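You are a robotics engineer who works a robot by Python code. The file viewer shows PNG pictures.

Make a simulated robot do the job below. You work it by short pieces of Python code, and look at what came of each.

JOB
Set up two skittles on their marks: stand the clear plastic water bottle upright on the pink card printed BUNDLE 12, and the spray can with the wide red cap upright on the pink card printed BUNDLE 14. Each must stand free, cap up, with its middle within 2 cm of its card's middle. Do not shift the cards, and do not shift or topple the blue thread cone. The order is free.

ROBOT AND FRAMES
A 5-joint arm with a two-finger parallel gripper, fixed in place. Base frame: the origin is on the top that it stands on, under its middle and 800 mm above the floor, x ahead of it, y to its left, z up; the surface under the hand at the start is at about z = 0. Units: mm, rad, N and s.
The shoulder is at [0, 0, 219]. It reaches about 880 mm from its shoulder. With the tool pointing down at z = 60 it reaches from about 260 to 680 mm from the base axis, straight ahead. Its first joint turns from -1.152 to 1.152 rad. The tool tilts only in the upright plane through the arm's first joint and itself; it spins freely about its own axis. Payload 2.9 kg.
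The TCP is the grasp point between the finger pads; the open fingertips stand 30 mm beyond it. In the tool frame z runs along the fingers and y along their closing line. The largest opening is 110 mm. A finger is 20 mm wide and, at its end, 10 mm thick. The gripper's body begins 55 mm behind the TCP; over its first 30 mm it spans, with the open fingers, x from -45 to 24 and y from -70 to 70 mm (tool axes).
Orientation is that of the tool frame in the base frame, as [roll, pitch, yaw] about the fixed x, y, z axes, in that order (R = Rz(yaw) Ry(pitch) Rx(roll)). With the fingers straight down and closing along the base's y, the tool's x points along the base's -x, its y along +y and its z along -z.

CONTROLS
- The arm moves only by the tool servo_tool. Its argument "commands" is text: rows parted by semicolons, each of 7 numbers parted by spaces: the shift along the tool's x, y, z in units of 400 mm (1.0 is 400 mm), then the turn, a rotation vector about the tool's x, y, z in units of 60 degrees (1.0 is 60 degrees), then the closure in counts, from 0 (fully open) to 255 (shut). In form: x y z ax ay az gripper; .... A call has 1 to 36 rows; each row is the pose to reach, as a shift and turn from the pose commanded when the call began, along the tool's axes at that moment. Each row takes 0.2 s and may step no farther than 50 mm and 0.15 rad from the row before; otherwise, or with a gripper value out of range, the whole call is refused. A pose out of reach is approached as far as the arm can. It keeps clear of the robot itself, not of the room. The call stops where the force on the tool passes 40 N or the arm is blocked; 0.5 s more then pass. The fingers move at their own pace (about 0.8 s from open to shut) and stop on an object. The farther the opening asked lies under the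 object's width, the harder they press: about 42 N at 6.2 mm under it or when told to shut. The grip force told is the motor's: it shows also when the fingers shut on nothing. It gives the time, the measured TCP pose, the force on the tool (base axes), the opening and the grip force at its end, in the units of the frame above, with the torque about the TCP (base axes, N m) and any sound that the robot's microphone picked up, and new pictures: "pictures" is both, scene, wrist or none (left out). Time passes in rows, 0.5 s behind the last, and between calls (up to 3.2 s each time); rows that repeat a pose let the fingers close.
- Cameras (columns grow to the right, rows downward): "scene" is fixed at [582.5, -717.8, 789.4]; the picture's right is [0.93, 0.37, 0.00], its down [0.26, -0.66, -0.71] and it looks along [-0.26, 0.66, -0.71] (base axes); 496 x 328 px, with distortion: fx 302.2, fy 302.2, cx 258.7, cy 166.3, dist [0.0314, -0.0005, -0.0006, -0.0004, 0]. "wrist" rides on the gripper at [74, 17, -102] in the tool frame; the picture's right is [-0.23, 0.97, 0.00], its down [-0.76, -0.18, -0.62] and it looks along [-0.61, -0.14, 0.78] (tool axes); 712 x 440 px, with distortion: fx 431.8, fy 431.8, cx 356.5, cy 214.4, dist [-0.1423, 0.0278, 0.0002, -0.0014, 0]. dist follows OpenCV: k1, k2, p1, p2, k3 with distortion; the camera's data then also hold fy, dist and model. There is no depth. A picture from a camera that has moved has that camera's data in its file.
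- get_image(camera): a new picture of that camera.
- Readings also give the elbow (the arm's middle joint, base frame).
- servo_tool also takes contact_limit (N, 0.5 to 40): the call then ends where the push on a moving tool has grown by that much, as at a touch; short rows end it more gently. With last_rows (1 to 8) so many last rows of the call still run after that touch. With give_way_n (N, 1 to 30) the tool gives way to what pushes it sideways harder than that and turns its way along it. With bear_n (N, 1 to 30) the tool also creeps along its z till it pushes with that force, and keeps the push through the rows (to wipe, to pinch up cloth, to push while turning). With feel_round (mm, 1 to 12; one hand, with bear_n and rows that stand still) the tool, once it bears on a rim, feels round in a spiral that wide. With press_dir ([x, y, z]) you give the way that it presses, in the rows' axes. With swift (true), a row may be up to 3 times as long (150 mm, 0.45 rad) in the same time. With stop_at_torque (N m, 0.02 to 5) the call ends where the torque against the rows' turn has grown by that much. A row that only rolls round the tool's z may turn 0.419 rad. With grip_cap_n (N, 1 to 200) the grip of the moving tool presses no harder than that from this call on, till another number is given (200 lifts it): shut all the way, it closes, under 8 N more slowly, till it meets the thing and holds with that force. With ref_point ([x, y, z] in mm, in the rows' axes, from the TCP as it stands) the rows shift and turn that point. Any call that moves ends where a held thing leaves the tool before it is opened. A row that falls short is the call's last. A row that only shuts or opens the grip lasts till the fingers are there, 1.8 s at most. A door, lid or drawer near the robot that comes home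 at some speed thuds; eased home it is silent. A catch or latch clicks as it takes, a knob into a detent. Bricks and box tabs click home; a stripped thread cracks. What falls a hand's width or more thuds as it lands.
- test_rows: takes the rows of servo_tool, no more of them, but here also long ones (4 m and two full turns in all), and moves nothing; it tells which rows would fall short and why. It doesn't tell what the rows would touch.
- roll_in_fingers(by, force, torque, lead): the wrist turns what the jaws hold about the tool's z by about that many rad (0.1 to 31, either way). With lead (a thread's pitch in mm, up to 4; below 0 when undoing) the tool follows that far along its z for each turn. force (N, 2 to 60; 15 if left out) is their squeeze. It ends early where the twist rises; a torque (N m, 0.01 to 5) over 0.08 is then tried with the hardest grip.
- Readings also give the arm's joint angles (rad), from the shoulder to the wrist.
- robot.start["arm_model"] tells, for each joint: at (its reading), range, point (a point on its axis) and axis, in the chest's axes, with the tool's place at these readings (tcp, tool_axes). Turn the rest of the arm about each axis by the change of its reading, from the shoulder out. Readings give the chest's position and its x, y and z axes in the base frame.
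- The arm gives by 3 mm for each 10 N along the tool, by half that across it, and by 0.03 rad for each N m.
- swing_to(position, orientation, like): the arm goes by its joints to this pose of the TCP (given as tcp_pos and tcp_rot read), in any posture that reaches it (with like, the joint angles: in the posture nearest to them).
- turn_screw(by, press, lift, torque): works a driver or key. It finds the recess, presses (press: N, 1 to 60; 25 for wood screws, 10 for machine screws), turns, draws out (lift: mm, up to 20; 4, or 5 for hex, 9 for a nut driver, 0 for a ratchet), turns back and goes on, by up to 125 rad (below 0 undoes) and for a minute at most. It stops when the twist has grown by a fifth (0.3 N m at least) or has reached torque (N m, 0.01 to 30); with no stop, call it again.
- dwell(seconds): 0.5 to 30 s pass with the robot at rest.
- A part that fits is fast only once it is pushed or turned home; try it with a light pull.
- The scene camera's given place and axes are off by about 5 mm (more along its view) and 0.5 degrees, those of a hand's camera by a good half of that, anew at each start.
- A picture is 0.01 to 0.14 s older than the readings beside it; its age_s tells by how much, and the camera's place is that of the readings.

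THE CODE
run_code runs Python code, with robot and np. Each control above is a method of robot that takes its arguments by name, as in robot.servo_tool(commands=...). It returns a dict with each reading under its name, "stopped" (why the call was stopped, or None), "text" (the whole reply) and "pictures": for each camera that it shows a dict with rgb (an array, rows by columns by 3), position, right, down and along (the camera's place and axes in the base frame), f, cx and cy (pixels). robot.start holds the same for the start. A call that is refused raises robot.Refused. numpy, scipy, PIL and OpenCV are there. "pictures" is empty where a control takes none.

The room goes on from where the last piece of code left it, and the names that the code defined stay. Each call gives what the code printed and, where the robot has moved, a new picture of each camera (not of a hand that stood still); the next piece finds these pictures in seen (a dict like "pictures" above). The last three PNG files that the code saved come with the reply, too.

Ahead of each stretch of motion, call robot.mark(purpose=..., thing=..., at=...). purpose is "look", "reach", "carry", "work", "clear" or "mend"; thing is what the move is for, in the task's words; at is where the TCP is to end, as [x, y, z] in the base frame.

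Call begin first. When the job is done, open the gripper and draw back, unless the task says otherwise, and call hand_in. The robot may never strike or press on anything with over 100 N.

Request:
begin()

```text
The code runs in /workdir/runs/start0.
time: 0.0
tcp_pos: [310.5, 172.4, 335.7]
tcp_rot: [3.14, 0.0, -3.14]
force: [0.2, -0.3, -0.3]
ft_torque: [0.0, -0.01, 0.02]
opening: 110.2
gripper_force: 0.1
joint angles: [-0.506, -0.04, 0.0, 1.763, 0.0, 1.417, 0.506]
elbow: [12.6, 9.2, 562.1]
chest position: [-0.5, -1.0, 219.2]
chest axes: [[1.0, 0.0, 0.0], [0.0, 1.0, 0.0], [0.0, 0.0, 1.0]]
at 0 s; pictures: scene, wrist
```

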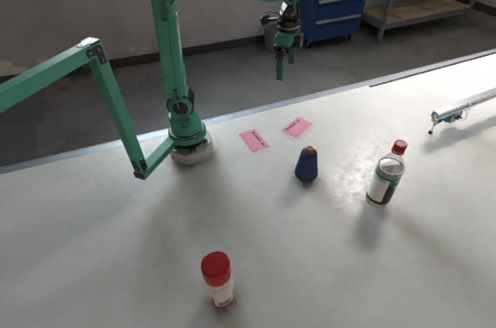

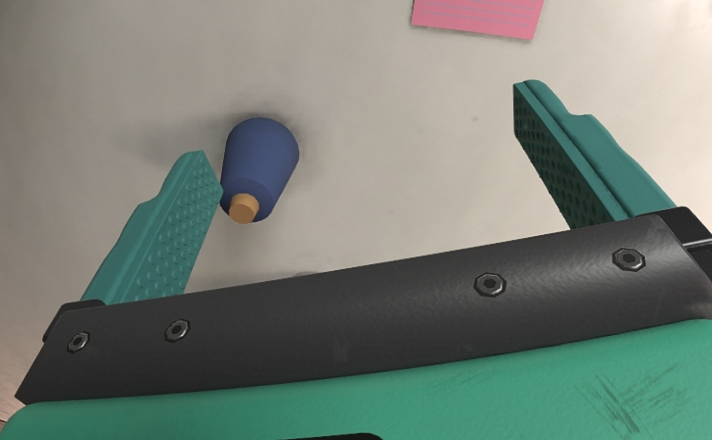

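```python
import cv2, json
from PIL import Image
S=robot.start
print({k:v for k,v in S.items() if k not in('pictures',)})
for k,p in S['pictures'].items():
    print(k,{a:b for a,b in p.items() if a!='rgb'})
im=S['pictures']['scene']['rgb']
Image.fromarray(im).resize((1488,984),Image.LANCZOS).save('s0.png')
Image.fromarray(im[100:220,220:430]).resize((1470,840),Image.LANCZOS).save('s1.png')
```

```text
{'stopped': None, 'text': 'time: 0.0\ntcp_pos: [310.5, 172.4, 335.7]\ntcp_rot: [3.14, 0.0, -3.14]\nforce: [0.2, -0.3, -0.3]\nft_torque: [0.0, -0.01, 0.02]\nopening: 110.2\ngripper_force: 0.1\njoint angles: [-0.506, -0.04, 0.0, 1.763, 0.0, 1.417, 0.506]\nelbow: [12.6, 9.2, 562.1]\nchest position: [-0.5, -1.0, 219.2]\nchest axes: [[1.0, 0.0, 0.0], [0.0, 1.0, 0.0], [0.0, 0.0, 1.0]]', 'time': 0.0, 'tcp_pos': [310.5, 172.4, 335.7], 'tcp_rot': [3.14, 0.0, -3.14], 'force': [0.2, -0.3, -0.3], 'ft_torque': [0.0, -0.01, 0.02], 'opening': 110.2, 'gripper_force': 0.1, 'joint angles': [-0.506, -0.04, 0.0, 1.763, 0.0, 1.417, 0.506], 'elbow': [12.6, 9.2, 562.1], 'chest position': [-0.5, -1.0, 219.2], 'chest axes': [[1.0, 0.0, 0.0], [0.0, 1.0, 0.0], [0.0, 0.0, 1.0]], 'arm_model': {'at': [-0.50562, -0.03962, 0.0, 1.76366, 0.0, 1.41756, 0.5058], 'range': [[-1.11701, 1.11701], [-1.46608, 2.05949], [0.0, 0.0], [0.03491, 2.56563], [0.0, 0.0], [-1.8675, 2.16421], [-3.00197, 3.00197]], 'point': [[0.0, 0.0, -119.0], [0.0, 0.0, 0.0], [-3.5, -2.0, 101.9], [13.6, 7.5, 340.9], [111.6, 61.8, 353.0], [311.5, 172.5, 317.8], [311.5, 172.5, 251.8]], 'axis': [[0.0, 0.0, -1.0], [-0.4844, 0.8748, 0.0], [0.0, 0.0, 0.0], [-0.4844, 0.8748, 0.0], [0.0, 0.0, 0.0], [-0.4844, 0.8748, 0.0], [0.0, 0.0, -1.0]], 'slides': [False, False, False, False, False, False, False], 'tcp': [311.5, 172.5, 116.8], 'tool_axes': [[-1.0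, 0.0001, 0.0], [0.0001, 1.0, 0.0], [0.0, 0.0, -1.0]]}}
scene {'position': array([ 582.5, -717.8,  789.4]), 'right': array([0.9279, 0.3728, 0.    ]), 'down': array([ 0.2635, -0.6559, -0.7073]), 'along': array([-0.2637,  0.6564, -0.7069]), 'f': 302.2, 'cx': 258.7, 'cy': 166.3, 'fy': 302.2, 'dist': array([ 0.0314, -0.0005, -0.0006, -0.0004,  0.    ]), 'model': 'radial', 'age_s': 0.055}
wrist {'position': array([238.1, 189.2, 440.4]), 'right': array([ 2.266e-01,  9.740e-01, -1.000e-04]), 'down': array([ 0.7615, -0.1771,  0.6234]), 'along': array([ 0.6072, -0.1413, -0.7818]), 'f': 431.8, 'cx': 356.5, 'cy': 214.4, 'fy': 431.8, 'dist': array([-0.1423,  0.0278,  0.0002, -0.0014,  0.    ]), 'model': 'radial', 'age_s': 0.031}
at 0 s; pictures: s0.png, s1.png
```

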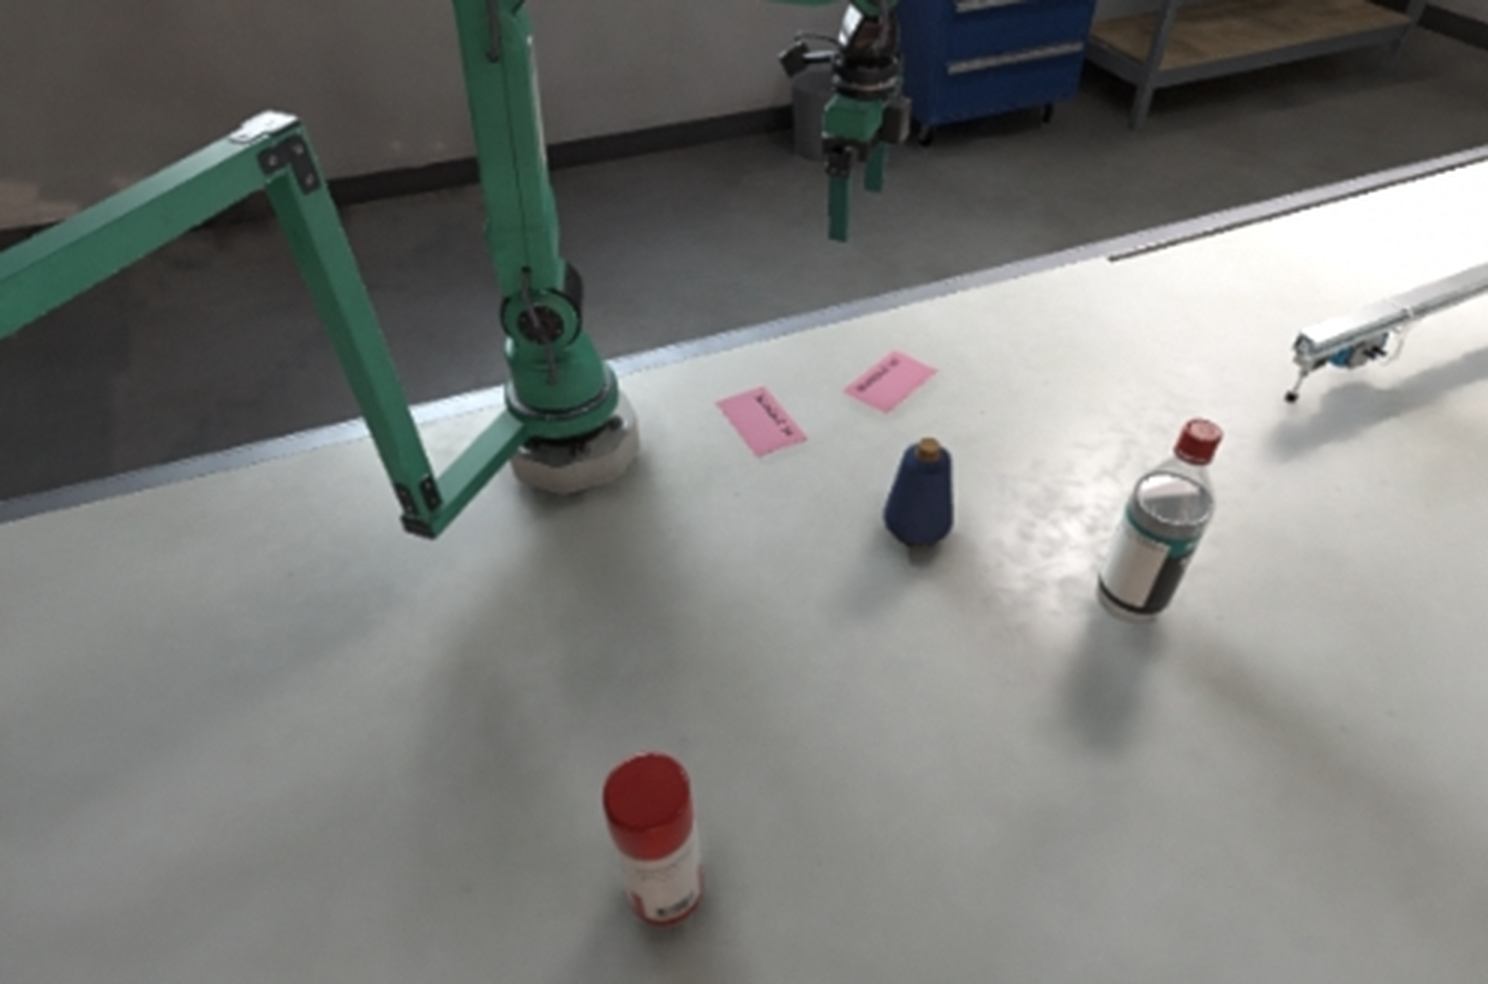

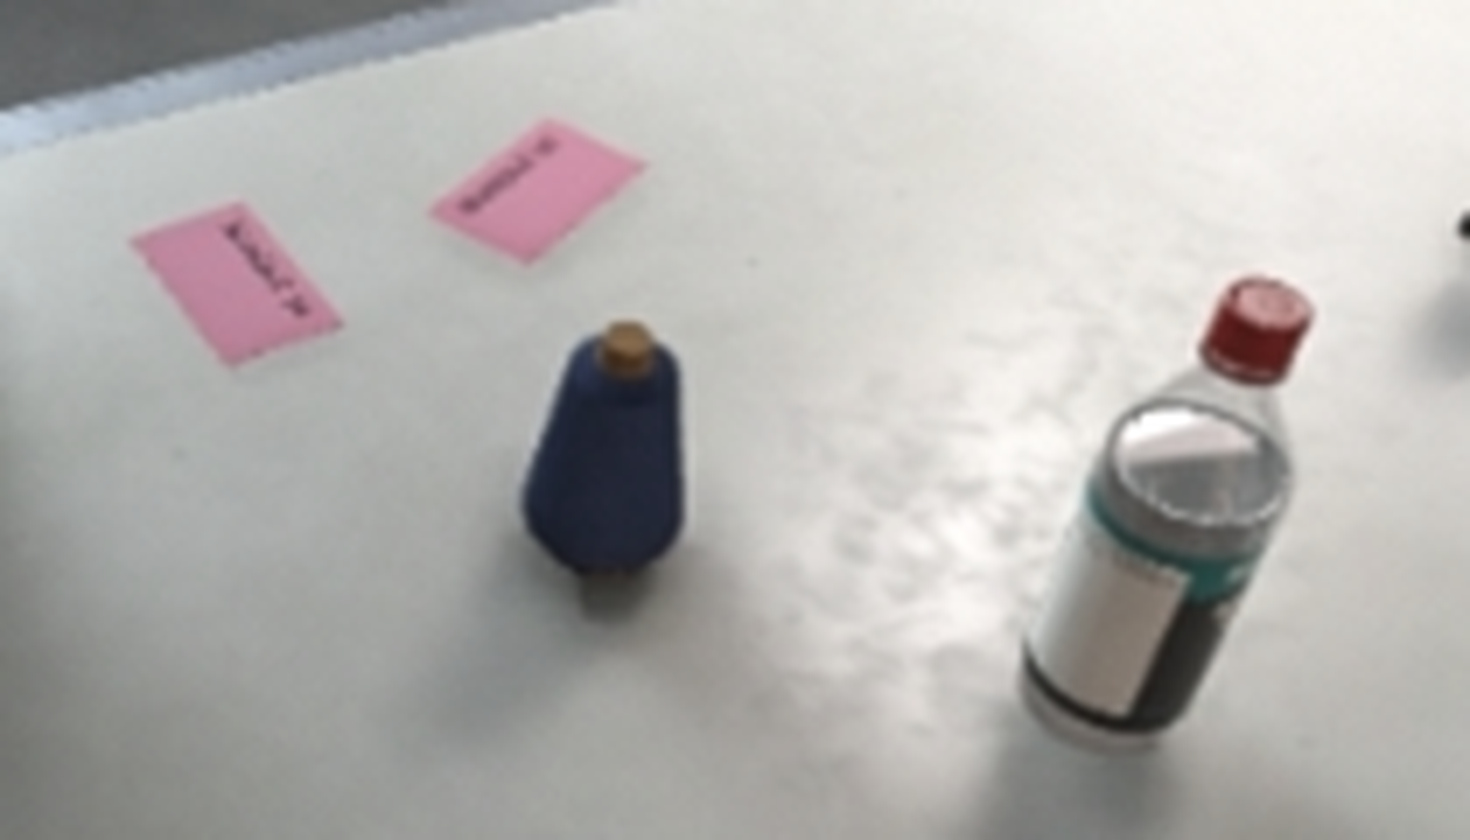

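```python
def K(p): return np.array([[p['f'],0,p['cx']],[0,p['fy'],p['cy']],[0,0,1.]])
def ray(p,u,v):
    x=cv2.undistortPointsIter(np.array([[[u,v]]],float),K(p),np.array(p['dist']),None,None,(3,100,1e-9))[0,0]
    d=x[0]*np.array(p['right'])+x[1]*np.array(p['down'])+np.array(p['along'])
    return np.array(p['position'],float),d/np.linalg.norm(d)
def onz(p,u,v,z=0):
    o,d=ray(p,u,v); return o+d*(z-o[2])/d[2]
def proj(p,P):
    P=np.atleast_2d(np.array(P,float))-p['position']
    C=np.stack([P@p['right'],P@p['down'],P@p['along']],1)
    return cv2.projectPoints(C,np.zeros(3),np.zeros(3),K(p),np.array(p['dist']))[0][:,0]
def getpic(cam):
    r=robot.get_image(camera=cam); return r['pictures'][cam]
sc=[getpic('scene') for i in range(12)]
sc0=dict(sc[0]); sc0['rgb']=np.mean([s['rgb'].astype(float) for s in sc],0)
print(np.std([s['rgb'].astype(float) for s in sc],0).mean())
w0=S['pictures']['wrist']
def crop(p,x0,y0,x1,y1,s,name,pts=None,grid=10):
    im=np.clip(p['rgb'][y0:y1,x0:x1],0,255).astype(np.uint8)
    im=cv2.resize(im,None,fx=s,fy=s,interpolation=cv2.INTER_CUBIC)
    if grid:
        for x in range((x0//grid+1)*grid,x1,grid):
            X=int((x-x0+.5)*s); cv2.line(im,(X,0),(X,8),(255,255,0),1); cv2.putText(im,str(x),(X-12,20),0,.4,(255,255,0),1)
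        for y in range((y0//grid+1)*grid,y1,grid):
            Y=int((y-y0+.5)*s); cv2.line(im,(0,Y),(8,Y),(255,255,0),1); cv2.putText(im,str(y),(10,Y+4),0,.4,(255,255,0),1)
    if pts is not None:
        for u,v in pts:
            cv2.circle(im,(int(round((u-x0+.5)*s)),int(round((v-y0+.5)*s))),1,(0,255,0),-1)
    Image.fromarray(im).save(name)
crop(sc0,230,110,320,160,16,'a.png')
crop(sc0,355,130,420,215,12,'b.png')
crop(sc0,190,240,250,320,12,'c.png')
for n,(u,v) in dict(cardL=(253.5,140.3),cardR=(296.6,126.7),cone=(306,180),bottle=(377,200),can=(222,298)).items():
    print(n,onz(sc0,u,v))
print(onz(w0,411,25),onz(w0,533,40),onz(w0,262,150))
```

```text
0.7378143306474275
cardL [213.11294412 145.30686701   0.        ]
cardR [348.72564846 295.98242643   0.        ]
cone [468.61320925  13.95124146   0.        ]
bottle [7.10308674e+02 1.46552836e+01 1.13686838e-13]
can [ 378.83751966 -462.94506721    0.        ]
[359.02116216 216.51937242   0.        ] [398.41019419 337.90795995   0.        ] [460.64502471  23.36470345   0.        ]
at 0 s; pictures: a.png, b.png, c.png
```

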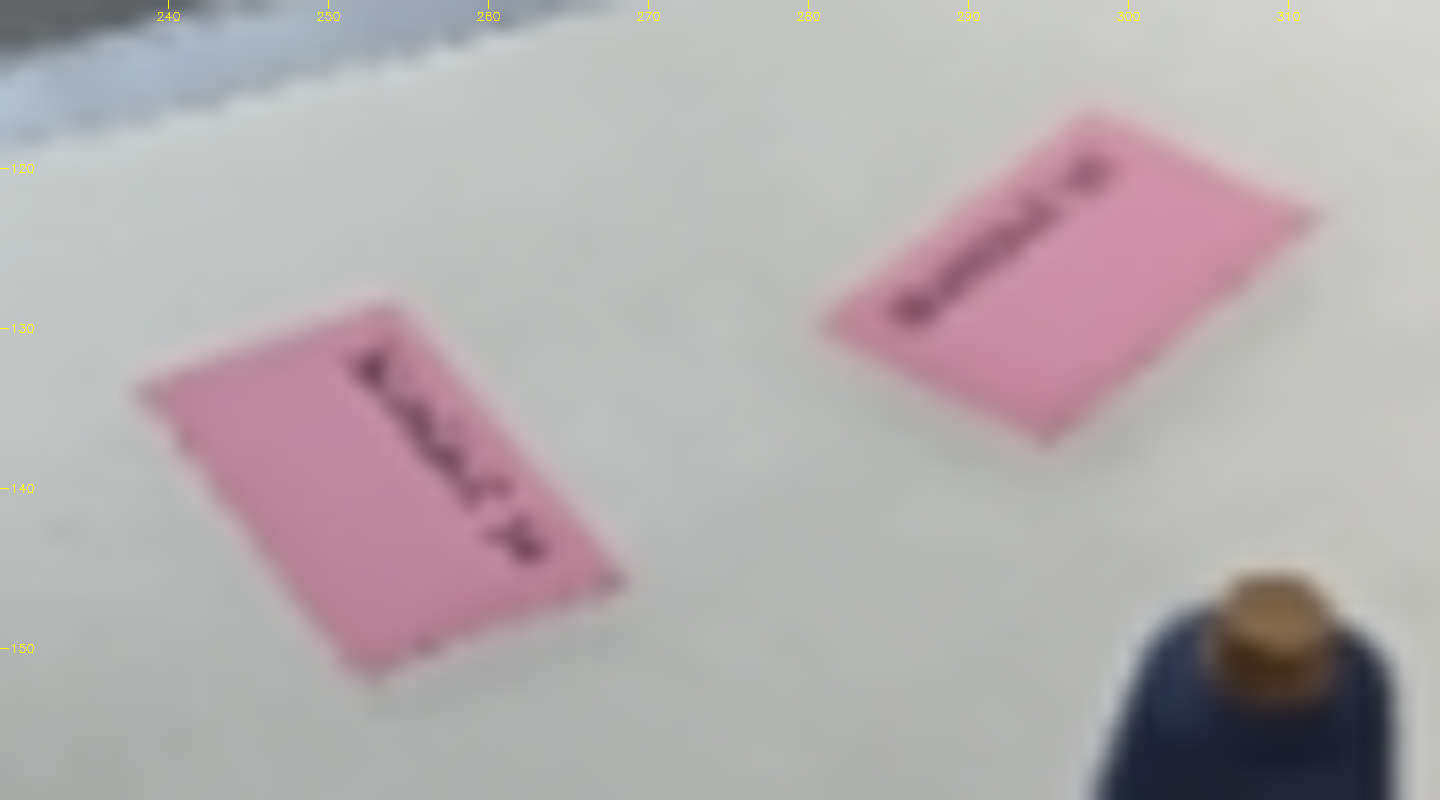

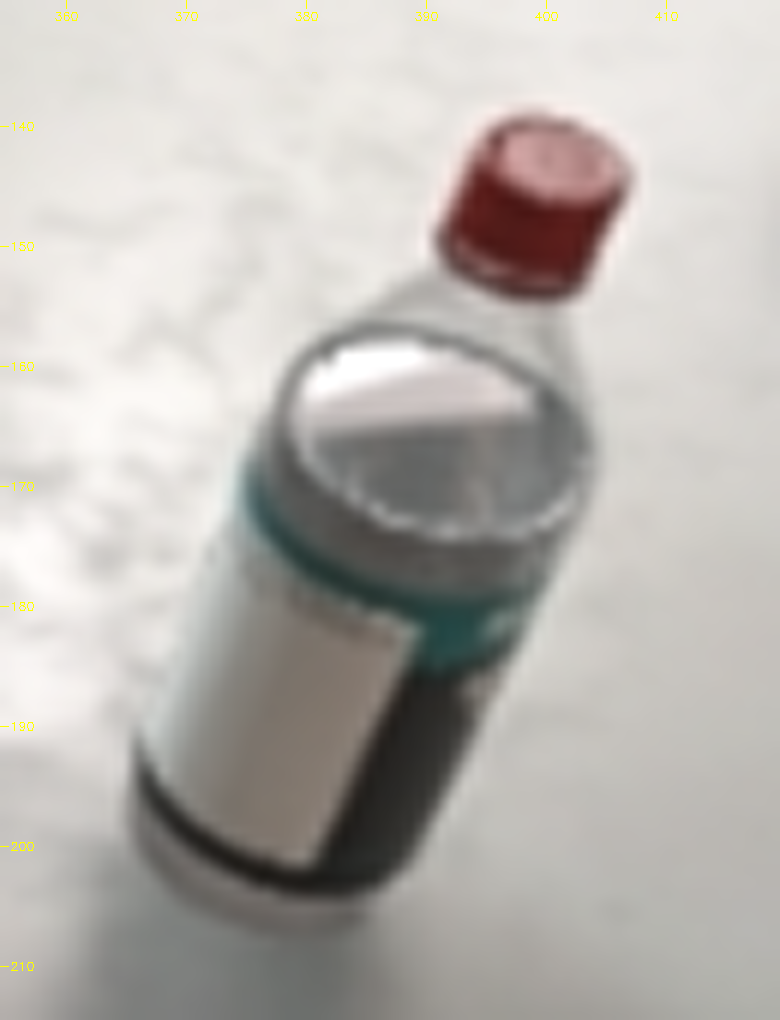

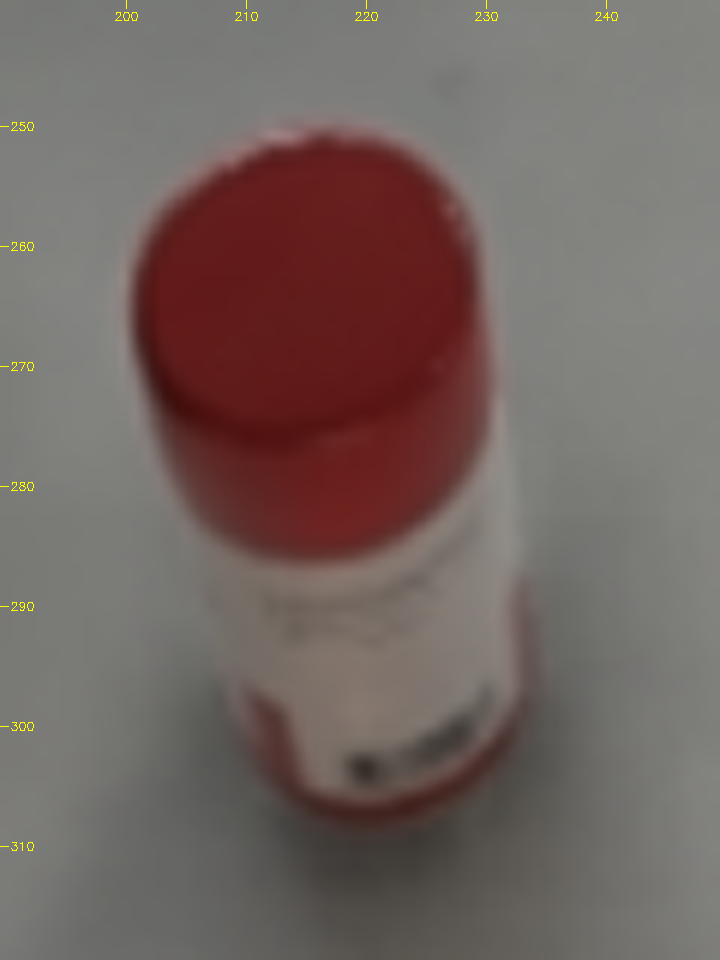

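```python
from scipy.optimize import least_squares
from scipy.spatial.transform import Rotation as Rot
np.set_printoptions(precision=2,suppress=True)
def c2p(x0,y0,s,pts): return [(x0+X/s-.5,y0+Y/s-.5) for X,Y in pts]
cL=c2p(230,110,16,[(128,390),(394,298),(632,582),(366,686)])
cR=c2p(230,110,16,[(812,326),(1092,104),(1330,214),(1048,450)])
for c in (cL,cR):
    P=np.array([onz(sc0,*q) for q in c]); print(P[:,:2],P.mean(0),np.linalg.norm(P-np.roll(P,1,0),axis=1))
def circ(x,y,z,r,n=90):
    t=np.linspace(0,2*np.pi,n,endpoint=False); return np.stack([x+r*np.cos(t),y+r*np.sin(t),np.full(n,z)],1)
def dcirc(p,pts,x,y,z,r):
    out=[]
    for q in pts:
        P=onz(p,*q,z); out.append(np.hypot(P[0]-x,P[1]-y)-r)
    return out
can_top=c2p(190,240,12,[(132,300),(160,215),(230,155),(320,128),(400,145),(460,200),(480,280),(440,372),(350,428),(270,442),(190,415),(145,360)])
can_bot=c2p(190,240,12,[(262,785),(310,818),(370,828),(440,810),(500,768),(532,715)])
f=least_squares(lambda a:dcirc(sc0,can_top,a[0],a[1],a[2],a[3])+dcirc(sc0,can_bot,a[0],a[1],2,a[3]+.5),[379,-463,180,33]); print('can',f.x,f.fun); can=f.x
b_top=c2p(355,130,12,[(480,150),(500,120),(545,110),(600,128),(632,175),(612,203),(565,208),(510,188)])
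b_bot=c2p(355,130,12,[(135,845),(175,895),(235,928),(300,937),(360,922)])
b_wat=c2p(355,130,12,[(280,410),(310,350),(400,326),(500,355),(570,410),(590,470),(555,525),(470,542),(380,522),(310,475)])
f=least_squares(lambda a:dcirc(sc0,b_top,a[0],a[1],a[2],a[3])+dcirc(sc0,b_bot,a[0],a[1],4,a[4]-3)+dcirc(sc0,b_wat,a[0],a[1],a[5],a[4]),[705,30,230,20,42,160]); print('bottle',f.x,f.fun); bot=f.x
crop(sc0,355,130,420,215,12,'b.png',np.vstack([proj(sc0,circ(bot[0],bot[1],z,r)) for z,r in[(bot[2],bot[3]),(bot[2]-28,bot[3]),(4,bot[4]-3),(bot[5],bot[4]),(20,bot[4])]]))
crop(sc0,190,240,250,320,12,'c.png',np.vstack([proj(sc0,circ(can[0],can[1],z,can[3])) for z in(0,can[2]-50,can[2])]))
def rect(p,cx,cy,ang,w=160,h=110,s=5,z=0):
    a,b=np.meshgrid((np.arange(w*s)+.5)/s-w/2,h/2-(np.arange(h*s)+.5)/s)
    P=np.stack([cx+a*np.cos(ang)-b*np.sin(ang),cy+a*np.sin(ang)+b*np.cos(ang),a*0+z],-1).reshape(-1,3)
    uv=proj(p,P).reshape(h*s,w*s,2).astype(np.float32)
    return np.clip(cv2.remap(p['rgb'].astype(np.float32),uv[...,0],uv[...,1],cv2.INTER_CUBIC),0,255).astype(np.uint8)
PL=np.array([onz(sc0,*q) for q in cL]);PR=np.array([onz(sc0,*q) for q in cR])
aL=np.arctan2(*(PL[2]-PL[1])[1::-1]);aR=np.arctan2(*(PR[1]-PR[0])[1::-1])
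Image.fromarray(np.hstack([rect(sc0,*PL.mean(0)[:2],aL),rect(sc0,*PR.mean(0)[:2],aR)])).save('a.png')
print(aL,aR)
```

```text
[[135.94 158.56]
 [185.01 219.78]
 [283.22 136.65]
 [236.85  76.87]] [210.26 147.97   0.  ] [129.83  78.46 128.67  75.65]
[[291.35 249.67]
 [331.03 371.81]
 [404.96 347.27]
 [363.76 223.95]] [347.77 298.18   0.  ] [ 76.85 128.42  77.89 130.02]
can [ 376.63 -459.2   177.26   30.72] [ 0.27  0.05 -0.83 -0.4  -0.17  0.19  0.69  0.18 -1.17 -0.52 -0.03  0.06
  1.6   0.47 -0.57 -1.04  0.18  1.04]
bottle [706.11  12.14 249.27  16.77  36.76 161.53] [-0.6  -1.01  0.63  0.52 -0.47  0.34  0.58  0.02  0.16 -0.17 -0.06 -0.21
  0.78 -0.71 -0.21  1.43  0.08 -0.6  -1.2  -0.39  0.09  0.65  0.37]
-0.7024475300788912 1.256628688083147
at 0 s; pictures: b.png, c.png, a.png
```

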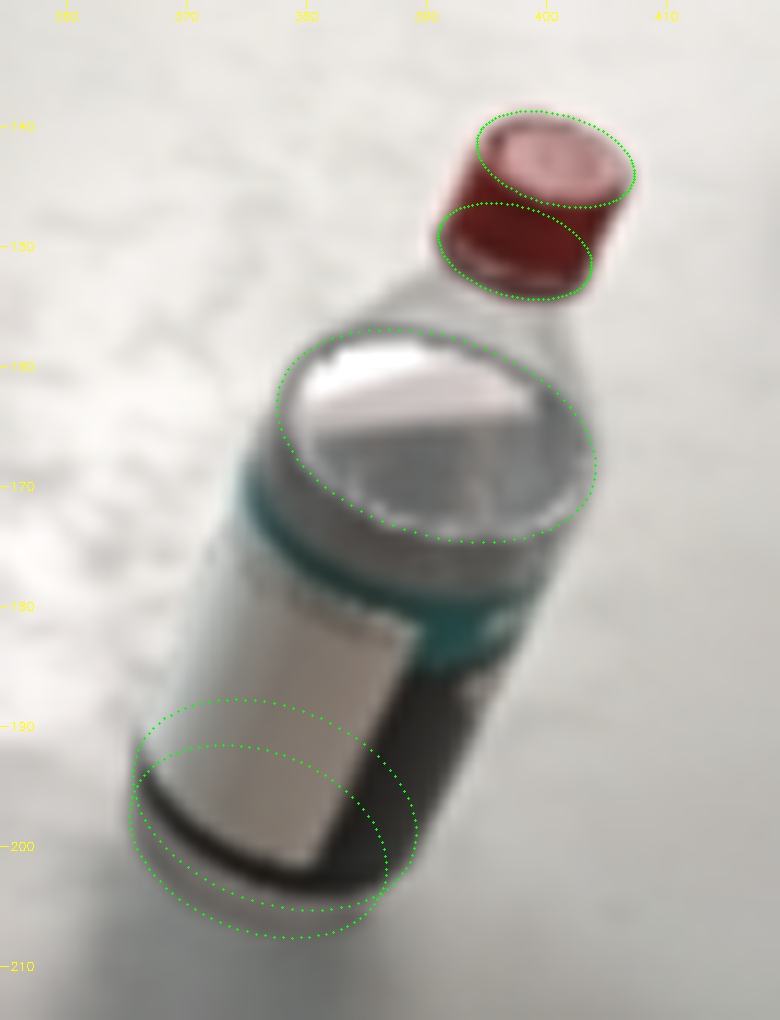

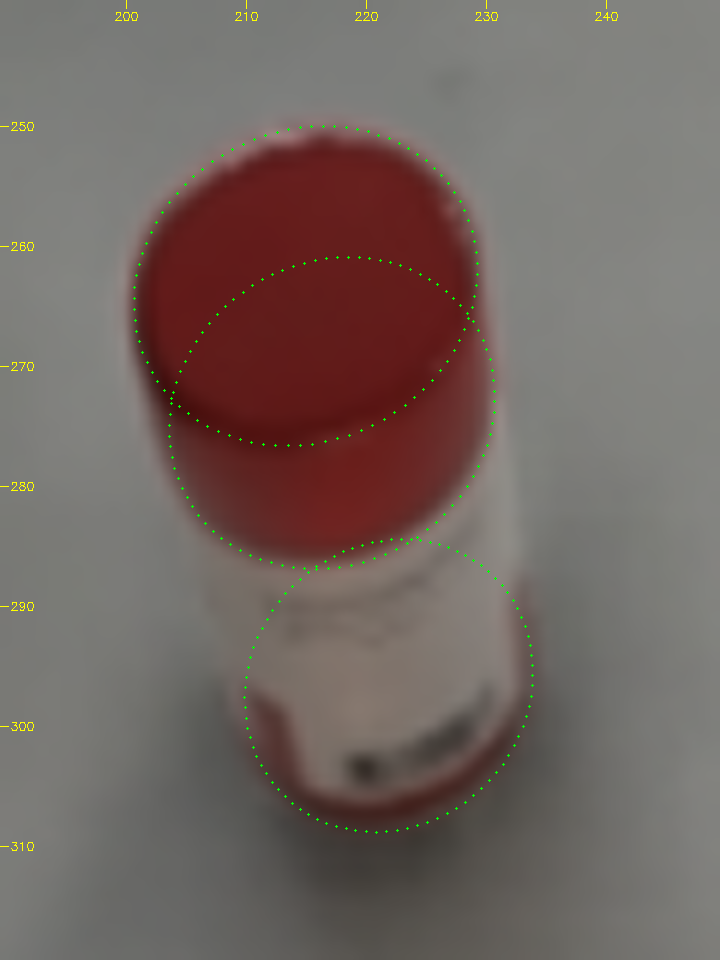

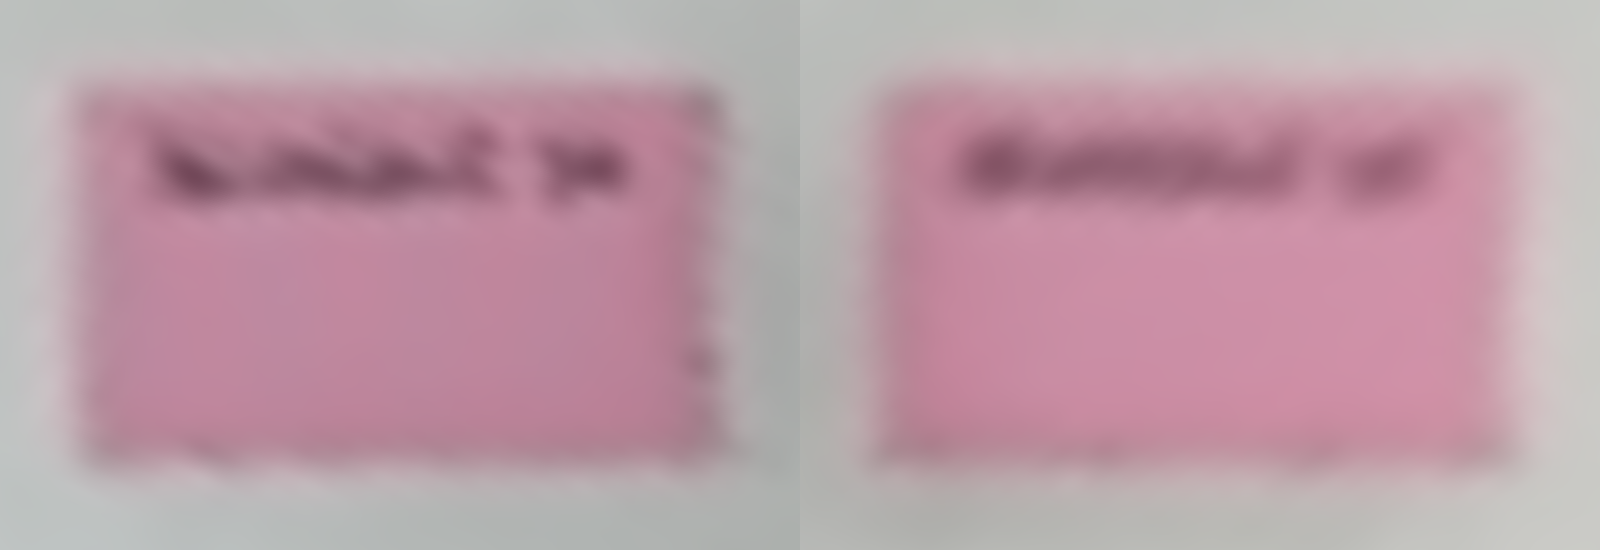

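```python
for z in (40,80,120): print('boom knee',z,onz(sc0,140,175,z))
for z in (400,500,600,700): print('boom top',z,onz(sc0,93,45,z),onz(sc0,0,95,z))
R0=np.diag([-1.,1,-1])
def Rof(p,tilt=0,roll=0):
    return (Rot.from_euler('z',np.arctan2(p[1],p[0]))*Rot.from_euler('y',-tilt)*Rot.from_euler('z',roll)).as_matrix()@R0
from scipy.interpolate import BSpline
# state: x y z tilt roll grip
cur=np.array([310.8,172.2,335.8,0,-0.5058,0.])
def plan(ctrl,vmax=44,wmax=0.13,acc=11,vend=None):
    C=np.array(ctrl,float); k=min(2,len(C)-1)
    t=np.r_[[0]*k,np.linspace(0,1,len(C)-k+1),[1]*k]
    Q=BSpline(t,C,k)(np.linspace(0,1,1500))
    Rs=Rot.from_matrix([Rof(q[:3],q[3],q[4]) for q in Q])
    d=np.maximum(np.linalg.norm(np.diff(Q[:,:3],axis=0),axis=1),(Rs[:-1].inv()*Rs[1:]).magnitude()*vmax/wmax)
    s=np.r_[0,np.cumsum(d)]
    v=np.minimum(vmax,np.minimum(np.sqrt(2*acc*s),np.sqrt(2*acc*(s[-1]-s)+(vend or 0)**2)))
    T=np.r_[0,np.cumsum(2*d/(v[1:]+v[:-1]))]
    n=int(np.ceil(T[-1])); tt=np.linspace(0,T[-1],n+1)[1:]
    return np.stack([np.interp(tt,T,Q[:,i]) for i in range(6)],1)
def rows(W,frm=None):
    frm=cur if frm is None else frm
    Rc=Rof(frm[:3],frm[3],frm[4]); out=[]
    for q in W:
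        d=Rc.T@(q[:3]-frm[:3])/400; a=Rot.from_matrix(Rc.T@Rof(q[:3],q[3],q[4])).as_rotvec()/(np.pi/3)
        out.append(' '.join('%.5f'%x for x in np.r_[d,a])+' %d'%round(q[5]))
    return '; '.join(out)
def go(W,**kw):
    global cur,last
    last=robot.servo_tool(commands=rows(W),**kw); cur=np.array(W[-1],float); print(last['text']); print('stopped',last['stopped'],'aim',cur); return last
W=plan([cur,[345,-200,310,0,-0.15,0],[367,-418,255,0,0,0]])
print(len(W)); print(robot.test_rows(commands=rows(W))['text'])
ws=[getpic('wrist') for i in range(6)]
print([w['position'] for w in ws])
w0=dict(ws[0]); w0['rgb']=np.mean([s['rgb'].astype(float) for s in ws],0)
crop(w0,390,0,560,60,8,'a.png'); crop(w0,200,100,320,240,7,'b.png')
tips=[[310.8+a,172.2+b,305.8] for a in(-10,10) for b in(-65,-55,55,65)]
crop(sc0,255,20,315,90,12,'c.png',proj(sc0,tips))
```

```text
boom knee 40 [ -55.06 -210.91   40.  ]
boom knee 80 [ -21.03 -237.97   80.  ]
boom knee 120 [  13.   -265.03  120.  ]
boom top 400 [-209.35  -66.93  400.  ] [-204.15 -363.14  400.  ]
boom top 500 [  -6.   -234.08  500.  ] [  -2.14 -454.22  500.  ]
boom top 600 [ 197.35 -401.22  600.  ] [ 199.88 -545.3   600.  ]
boom top 700 [ 400.7  -568.37  700.  ] [ 401.9  -636.38  700.  ]
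18
every row is in reach
[array([238.1, 189.2, 440.4]), array([238.1, 189.2, 440.4]), array([238.1, 189.2, 440.4]), array([238.1, 189.2, 440.4]), array([238.1, 189.2, 440.4]), array([238.1, 189.2, 440.4])]
at 0 s; pictures: scene, wrist, a.png, b.png, c.png
```

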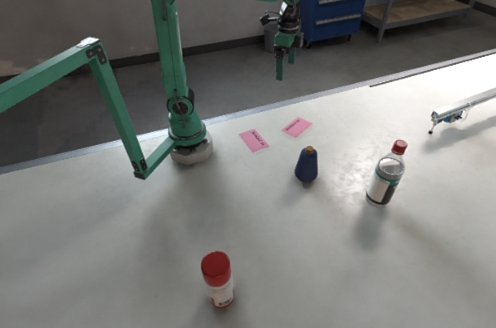

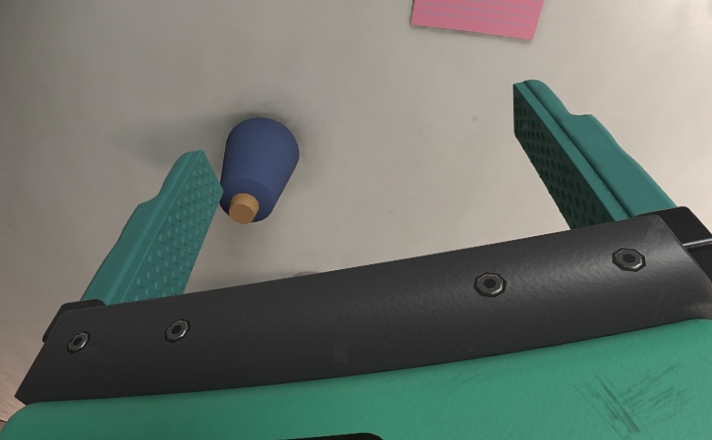

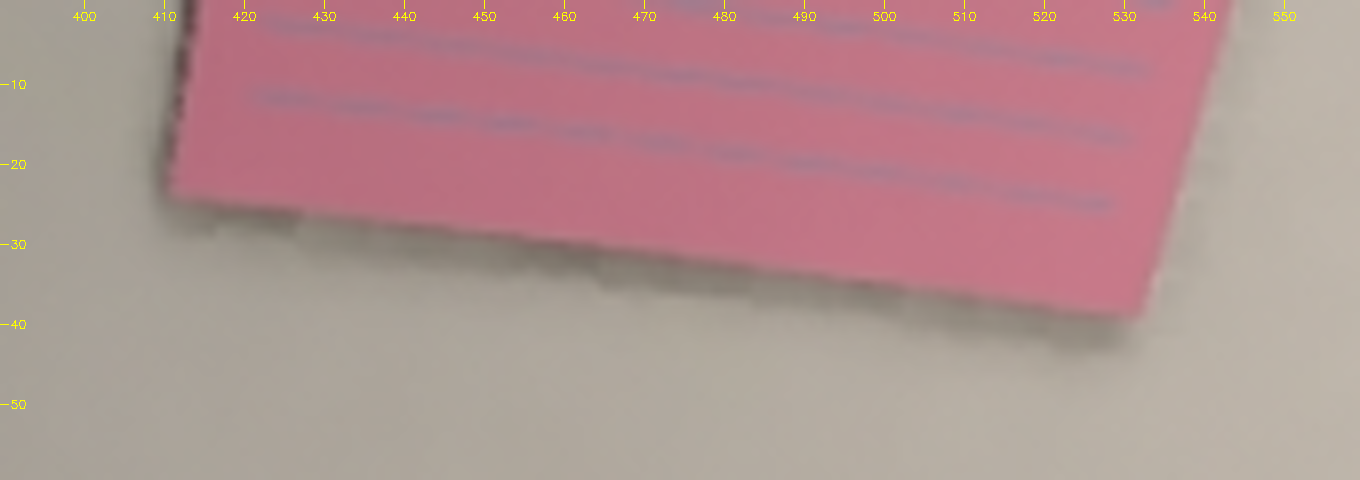

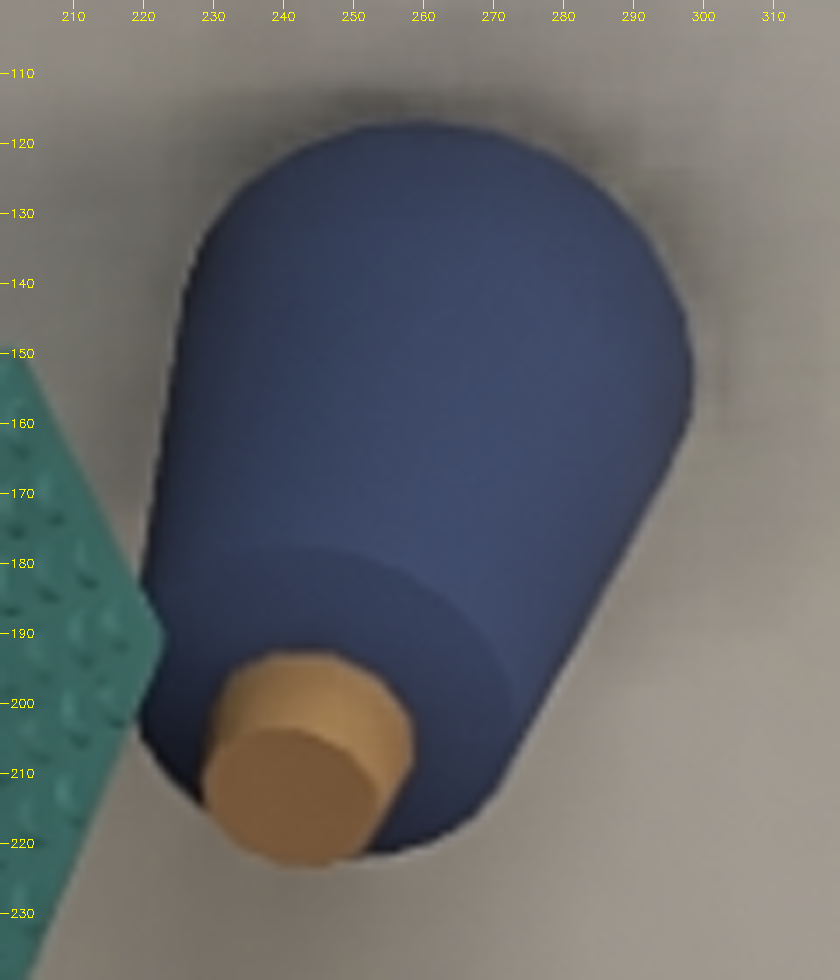

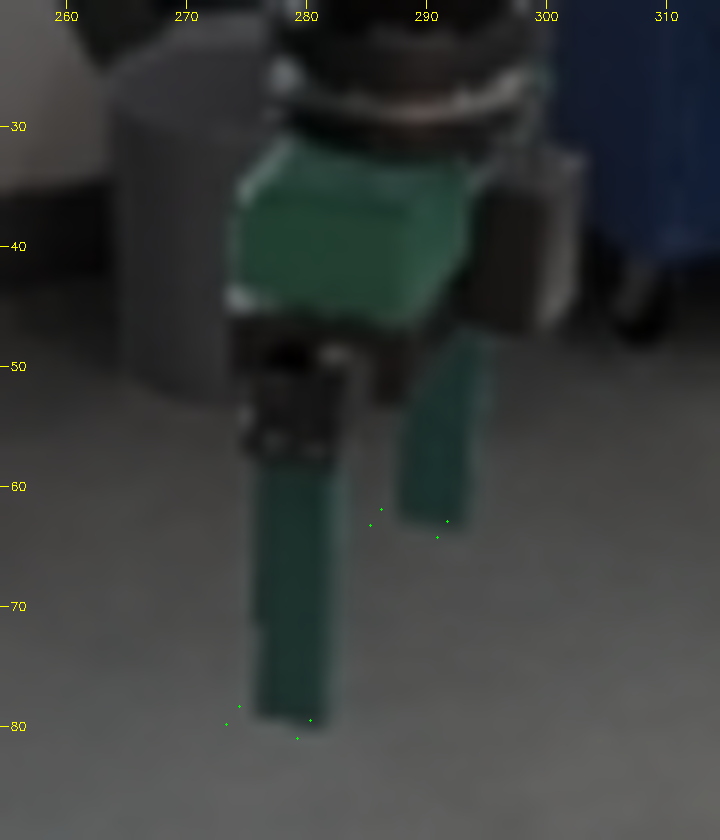

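```python
robot.mark(purpose="reach",thing="spray can with the wide red cap",at=[371,-463,137])
W=plan([cur,[343,-200,310,0,-0.15,0],[364,-424,255,0,0,0]])
r=go(W)
```

```text
time: 4.2
tcp_pos: [363.8, -423.3, 255.6]
tcp_rot: [-3.14, -0.004, 2.282]
force: [0.8, 0.5, -0.9]
ft_torque: [0.01, -0.02, 0.01]
opening: 110.2
gripper_force: 0.1
joint angles: [0.862, 0.611, 0.0, 1.117, 0.0, 1.419, -0.002]
elbow: [142.6, -165.5, 480.2]
joints allow a turn about the tool's z of: [2.967, -2.967]
chest position: [-0.5, -1.0, 219.2]
chest axes: [[1.0, 0.0, 0.0], [0.0, 1.0, 0.0], [0.0, 0.0, 1.0]]
stopped None aim [ 364. -424.  255.    0.    0.    0.]
at 4 s; pictures: scene, wrist
```

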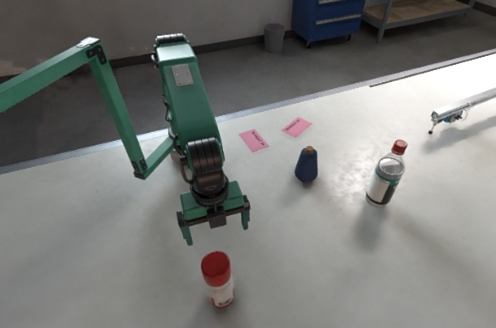

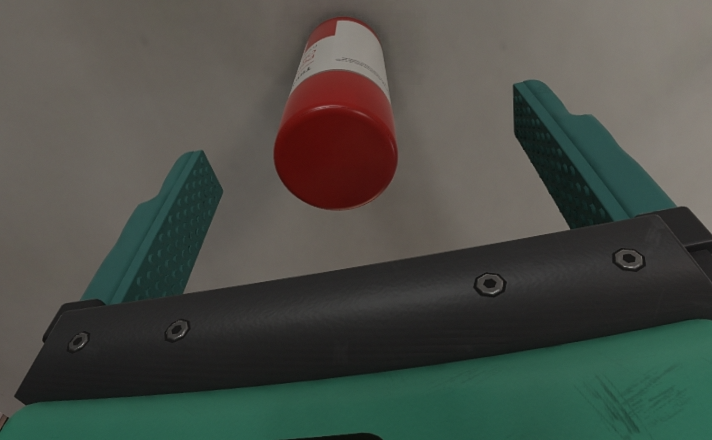

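```python
w1=seen['wrist']; s1=seen['scene']
wt=[(274,155),(283,125),(305,109),(337,104),(367,112),(390,131),(398,157),(390,183),(368,202),(337,209),(305,203),(282,182)]
wb=[(310,34),(322,22),(342,16),(362,21),(376,33)]
wc=[(300,83),(315,73),(338,69),(362,74),(382,88)]
f=least_squares(lambda a:dcirc(w1,wt,a[0],a[1],a[2],a[3])+dcirc(w1,wb,a[0],a[1],2,a[3]+1)+dcirc(w1,wc,a[0],a[1],a[4],a[3]+.5),[379,-463,180,33,130]); print('wrist only',f.x,f.fun); cw=f.x
scc=dict(sc0); scc['cx']=sc0['cx']+2.1; scc['cy']=sc0['cy']-0.8
f=least_squares(lambda a:dcirc(w1,wt,*a)+dcirc(scc,can_top,*a),[379,-463,180,33]); print('tri',f.x,f.fun)
f=least_squares(lambda a:dcirc(scc,can_top,a[0],a[1],a[2],a[3])+dcirc(scc,can_bot,a[0],a[1],2,a[3]+.5),[379,-463,180,33]); print('scene',f.x)
wb_=dict(w1); wb_['rgb']=w1['rgb']*1.7
crop(wb_,250,0,430,220,5,'a.png',np.vstack([proj(w1,circ(cw[0],cw[1],z,cw[3]+d)) for z,d in((2,1),(cw[4],.5),(cw[2],0))]))
Rc=Rot.from_euler('xyz',r['tcp_rot']).as_matrix()
tips=[np.array(r['tcp_pos'])+Rc@[a,b,30] for a in(-10,10) for b in(-65,-55,55,65)]
crop(s1,170,190,260,260,12,'b.png',proj(scc,tips))
crop(wb_,150,60,580,220,3,'c.png',proj(w1,tips),grid=20)
```

```text
wrist only [ 371.67 -463.52  170.79   31.38  124.99] [-0.25  0.47  0.02 -0.55 -0.4   0.35  0.32  0.02 -0.31 -0.52  0.53 -0.02
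  0.24  0.12  0.01 -0.23  0.04 -0.14  0.03 -0.25 -0.03  0.56]
tri [ 371.58 -461.39  173.99   30.71] [ 0.59  1.15  0.45 -0.45 -0.64 -0.14 -0.28 -0.49 -0.55 -0.35  1.06  0.77
 -0.27 -0.37 -1.06 -0.37  0.13  0.76  1.43  0.86 -0.84 -0.54 -0.4  -0.47]
scene [ 373.06 -462.6   177.13   30.63]
at 4 s; pictures: a.png, b.png, c.png
```

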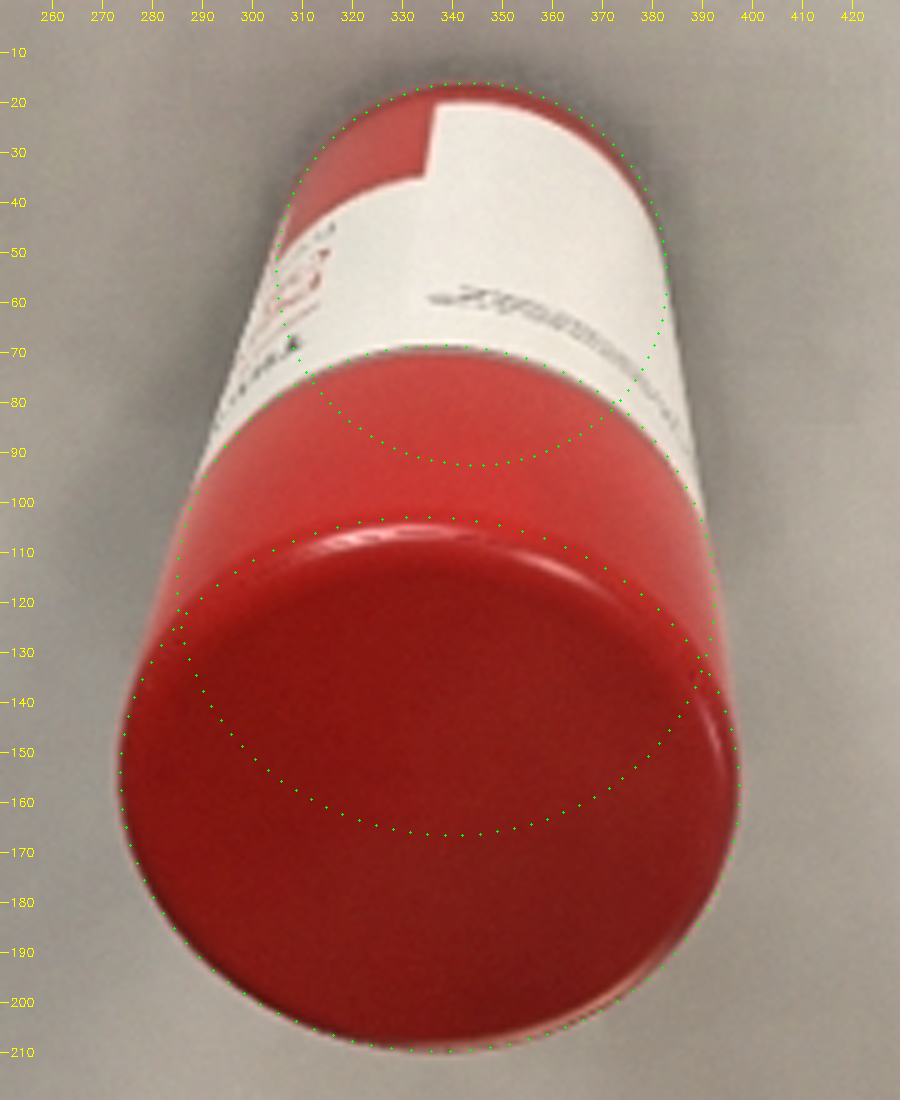

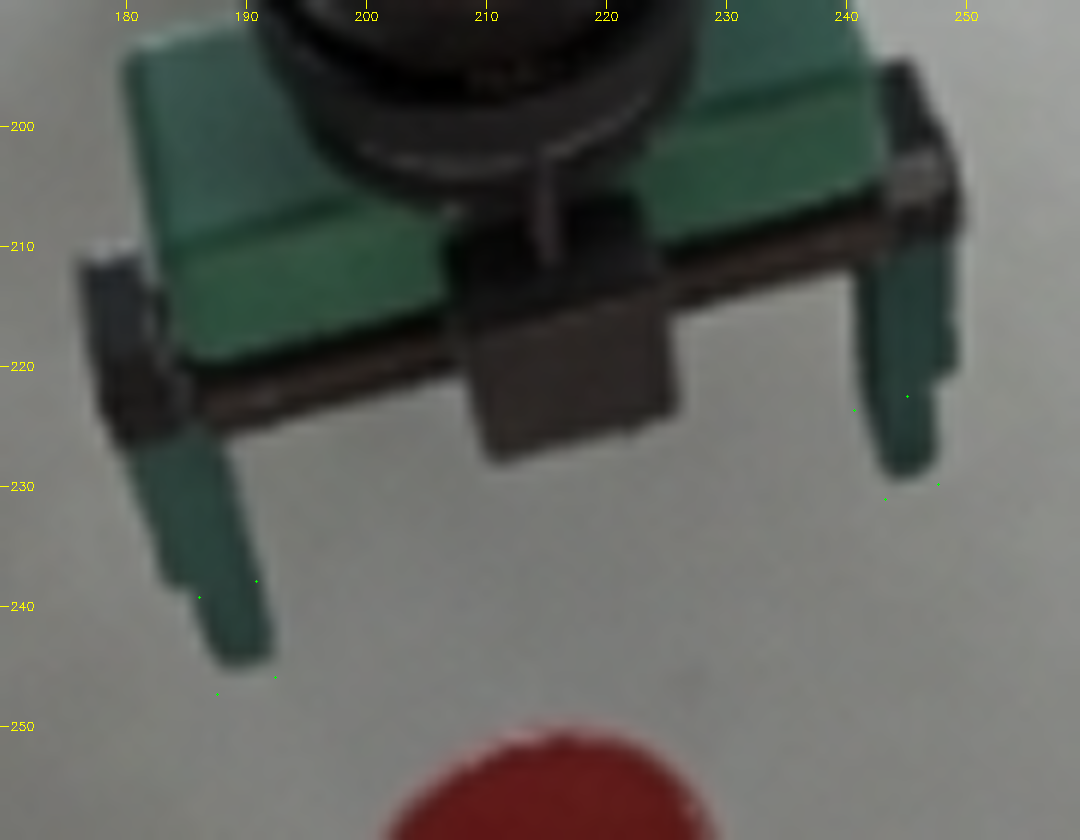

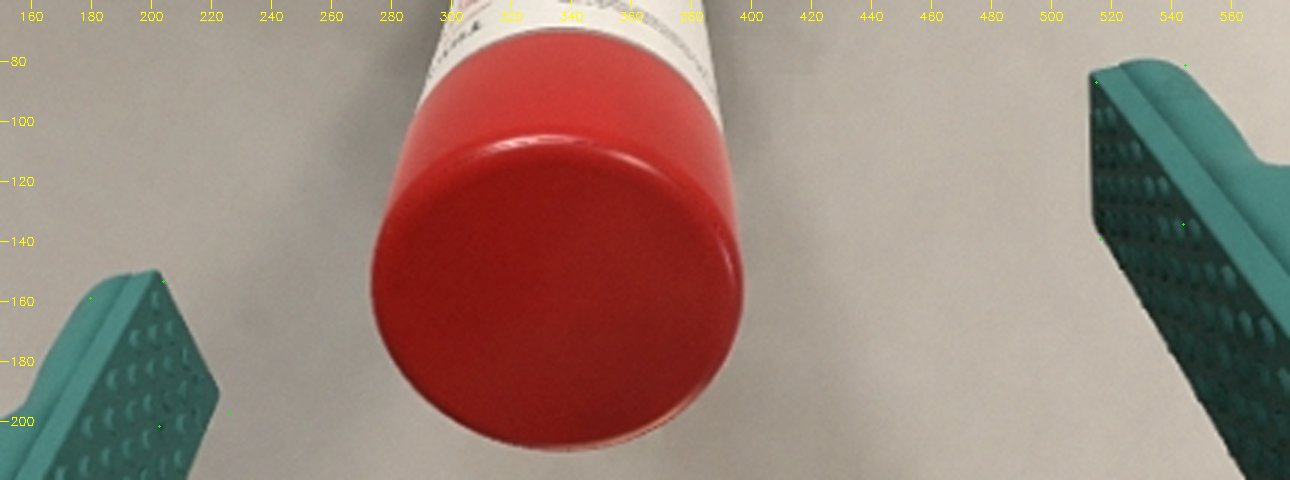

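```python
robot.mark(purpose="reach",thing="spray can with the wide red cap",at=[372,-464,131])
W=plan([cur,[372.2,-464,235,0,0,0],[372.2,-464,131,0,0,0]],vmax=36,acc=10)
W[-3:,5]=[15,30,45]
g=W[-1].copy(); g2=g.copy(); g2[5]=255
W=np.vstack([W,g,g2,g2])
r=go(W,grip_cap_n=32)
```

```text
time: 7.5
tcp_pos: [373.7, -463.5, 131.4]
tcp_rot: [3.141, 0.002, 2.242]
force: [-0.6, -0.7, 0.1]
mean force: [-0.06, -0.21, -0.01]
ft_torque: [0.01, 0.0, -0.02]
opening: 65.7
gripper_force: 29.1
joint angles: [0.894, 0.819, 0.0, 1.127, 0.0, 1.194, 0.005]
elbow: [166.6, -207.9, 427.5]
joints allow a turn about the tool's z of: [2.967, -2.967]
chest position: [-0.5, -1.0, 219.2]
chest axes: [[1.0, 0.0, 0.0], [0.0, 1.0, 0.0], [0.0, 0.0, 1.0]]
stopped None aim [ 372.2 -464.   131.     0.     0.   255. ]
at 8 s; pictures: scene, wrist
```

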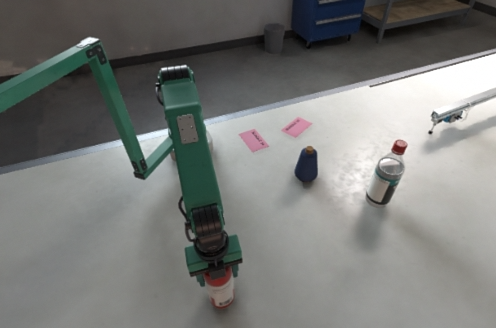

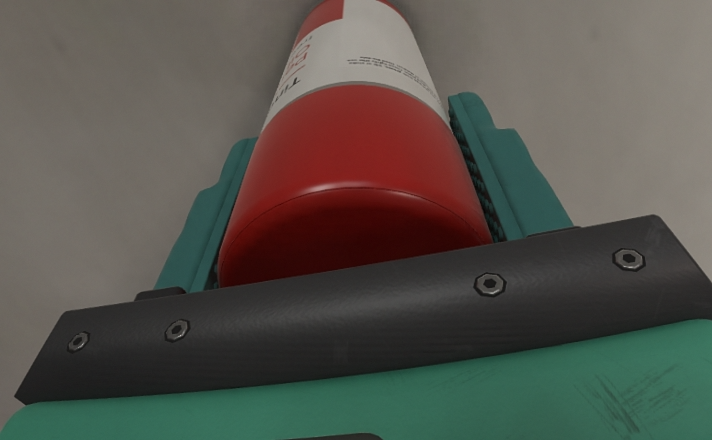

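```python
wg=seen['wrist']
W=plan([cur,[372,-463,190,0,0,255],[300,-150,192,0,0,255],[246,66,176,0,0,255]],vmax=42,wmax=0.125,acc=10)
t=robot.test_rows(commands=rows(np.vstack([W,[205,141,150,0,0,255],[205,141,128,0,0,255]])))['text']; print(len(W),t)
if 'every row' in t:
    robot.mark(purpose="carry",thing="spray can with the wide red cap",at=[205,141,132])
    r=go(W)
```

```text
19 every row is in reach
time: 11.7
tcp_pos: [246.6, 65.1, 176.2]
tcp_rot: [-3.141, 0.0, -2.883]
force: [-0.3, -0.1, -2.6]
ft_torque: [0.01, -0.01, 0.03]
opening: 65.7
gripper_force: 28.7
joint angles: [-0.26, -0.187, 0.0, 2.403, 0.0, 0.925, 0.002]
elbow: [-31.8, -7.7, 557.6]
joints allow a turn about the tool's z of: [2.967, -2.967]
chest position: [-0.5, -1.0, 219.2]
chest axes: [[1.0, 0.0, 0.0], [0.0, 1.0, 0.0], [0.0, 0.0, 1.0]]
stopped None aim [246.  66. 176.   0.   0. 255.]
at 12 s; pictures: scene, wrist
```

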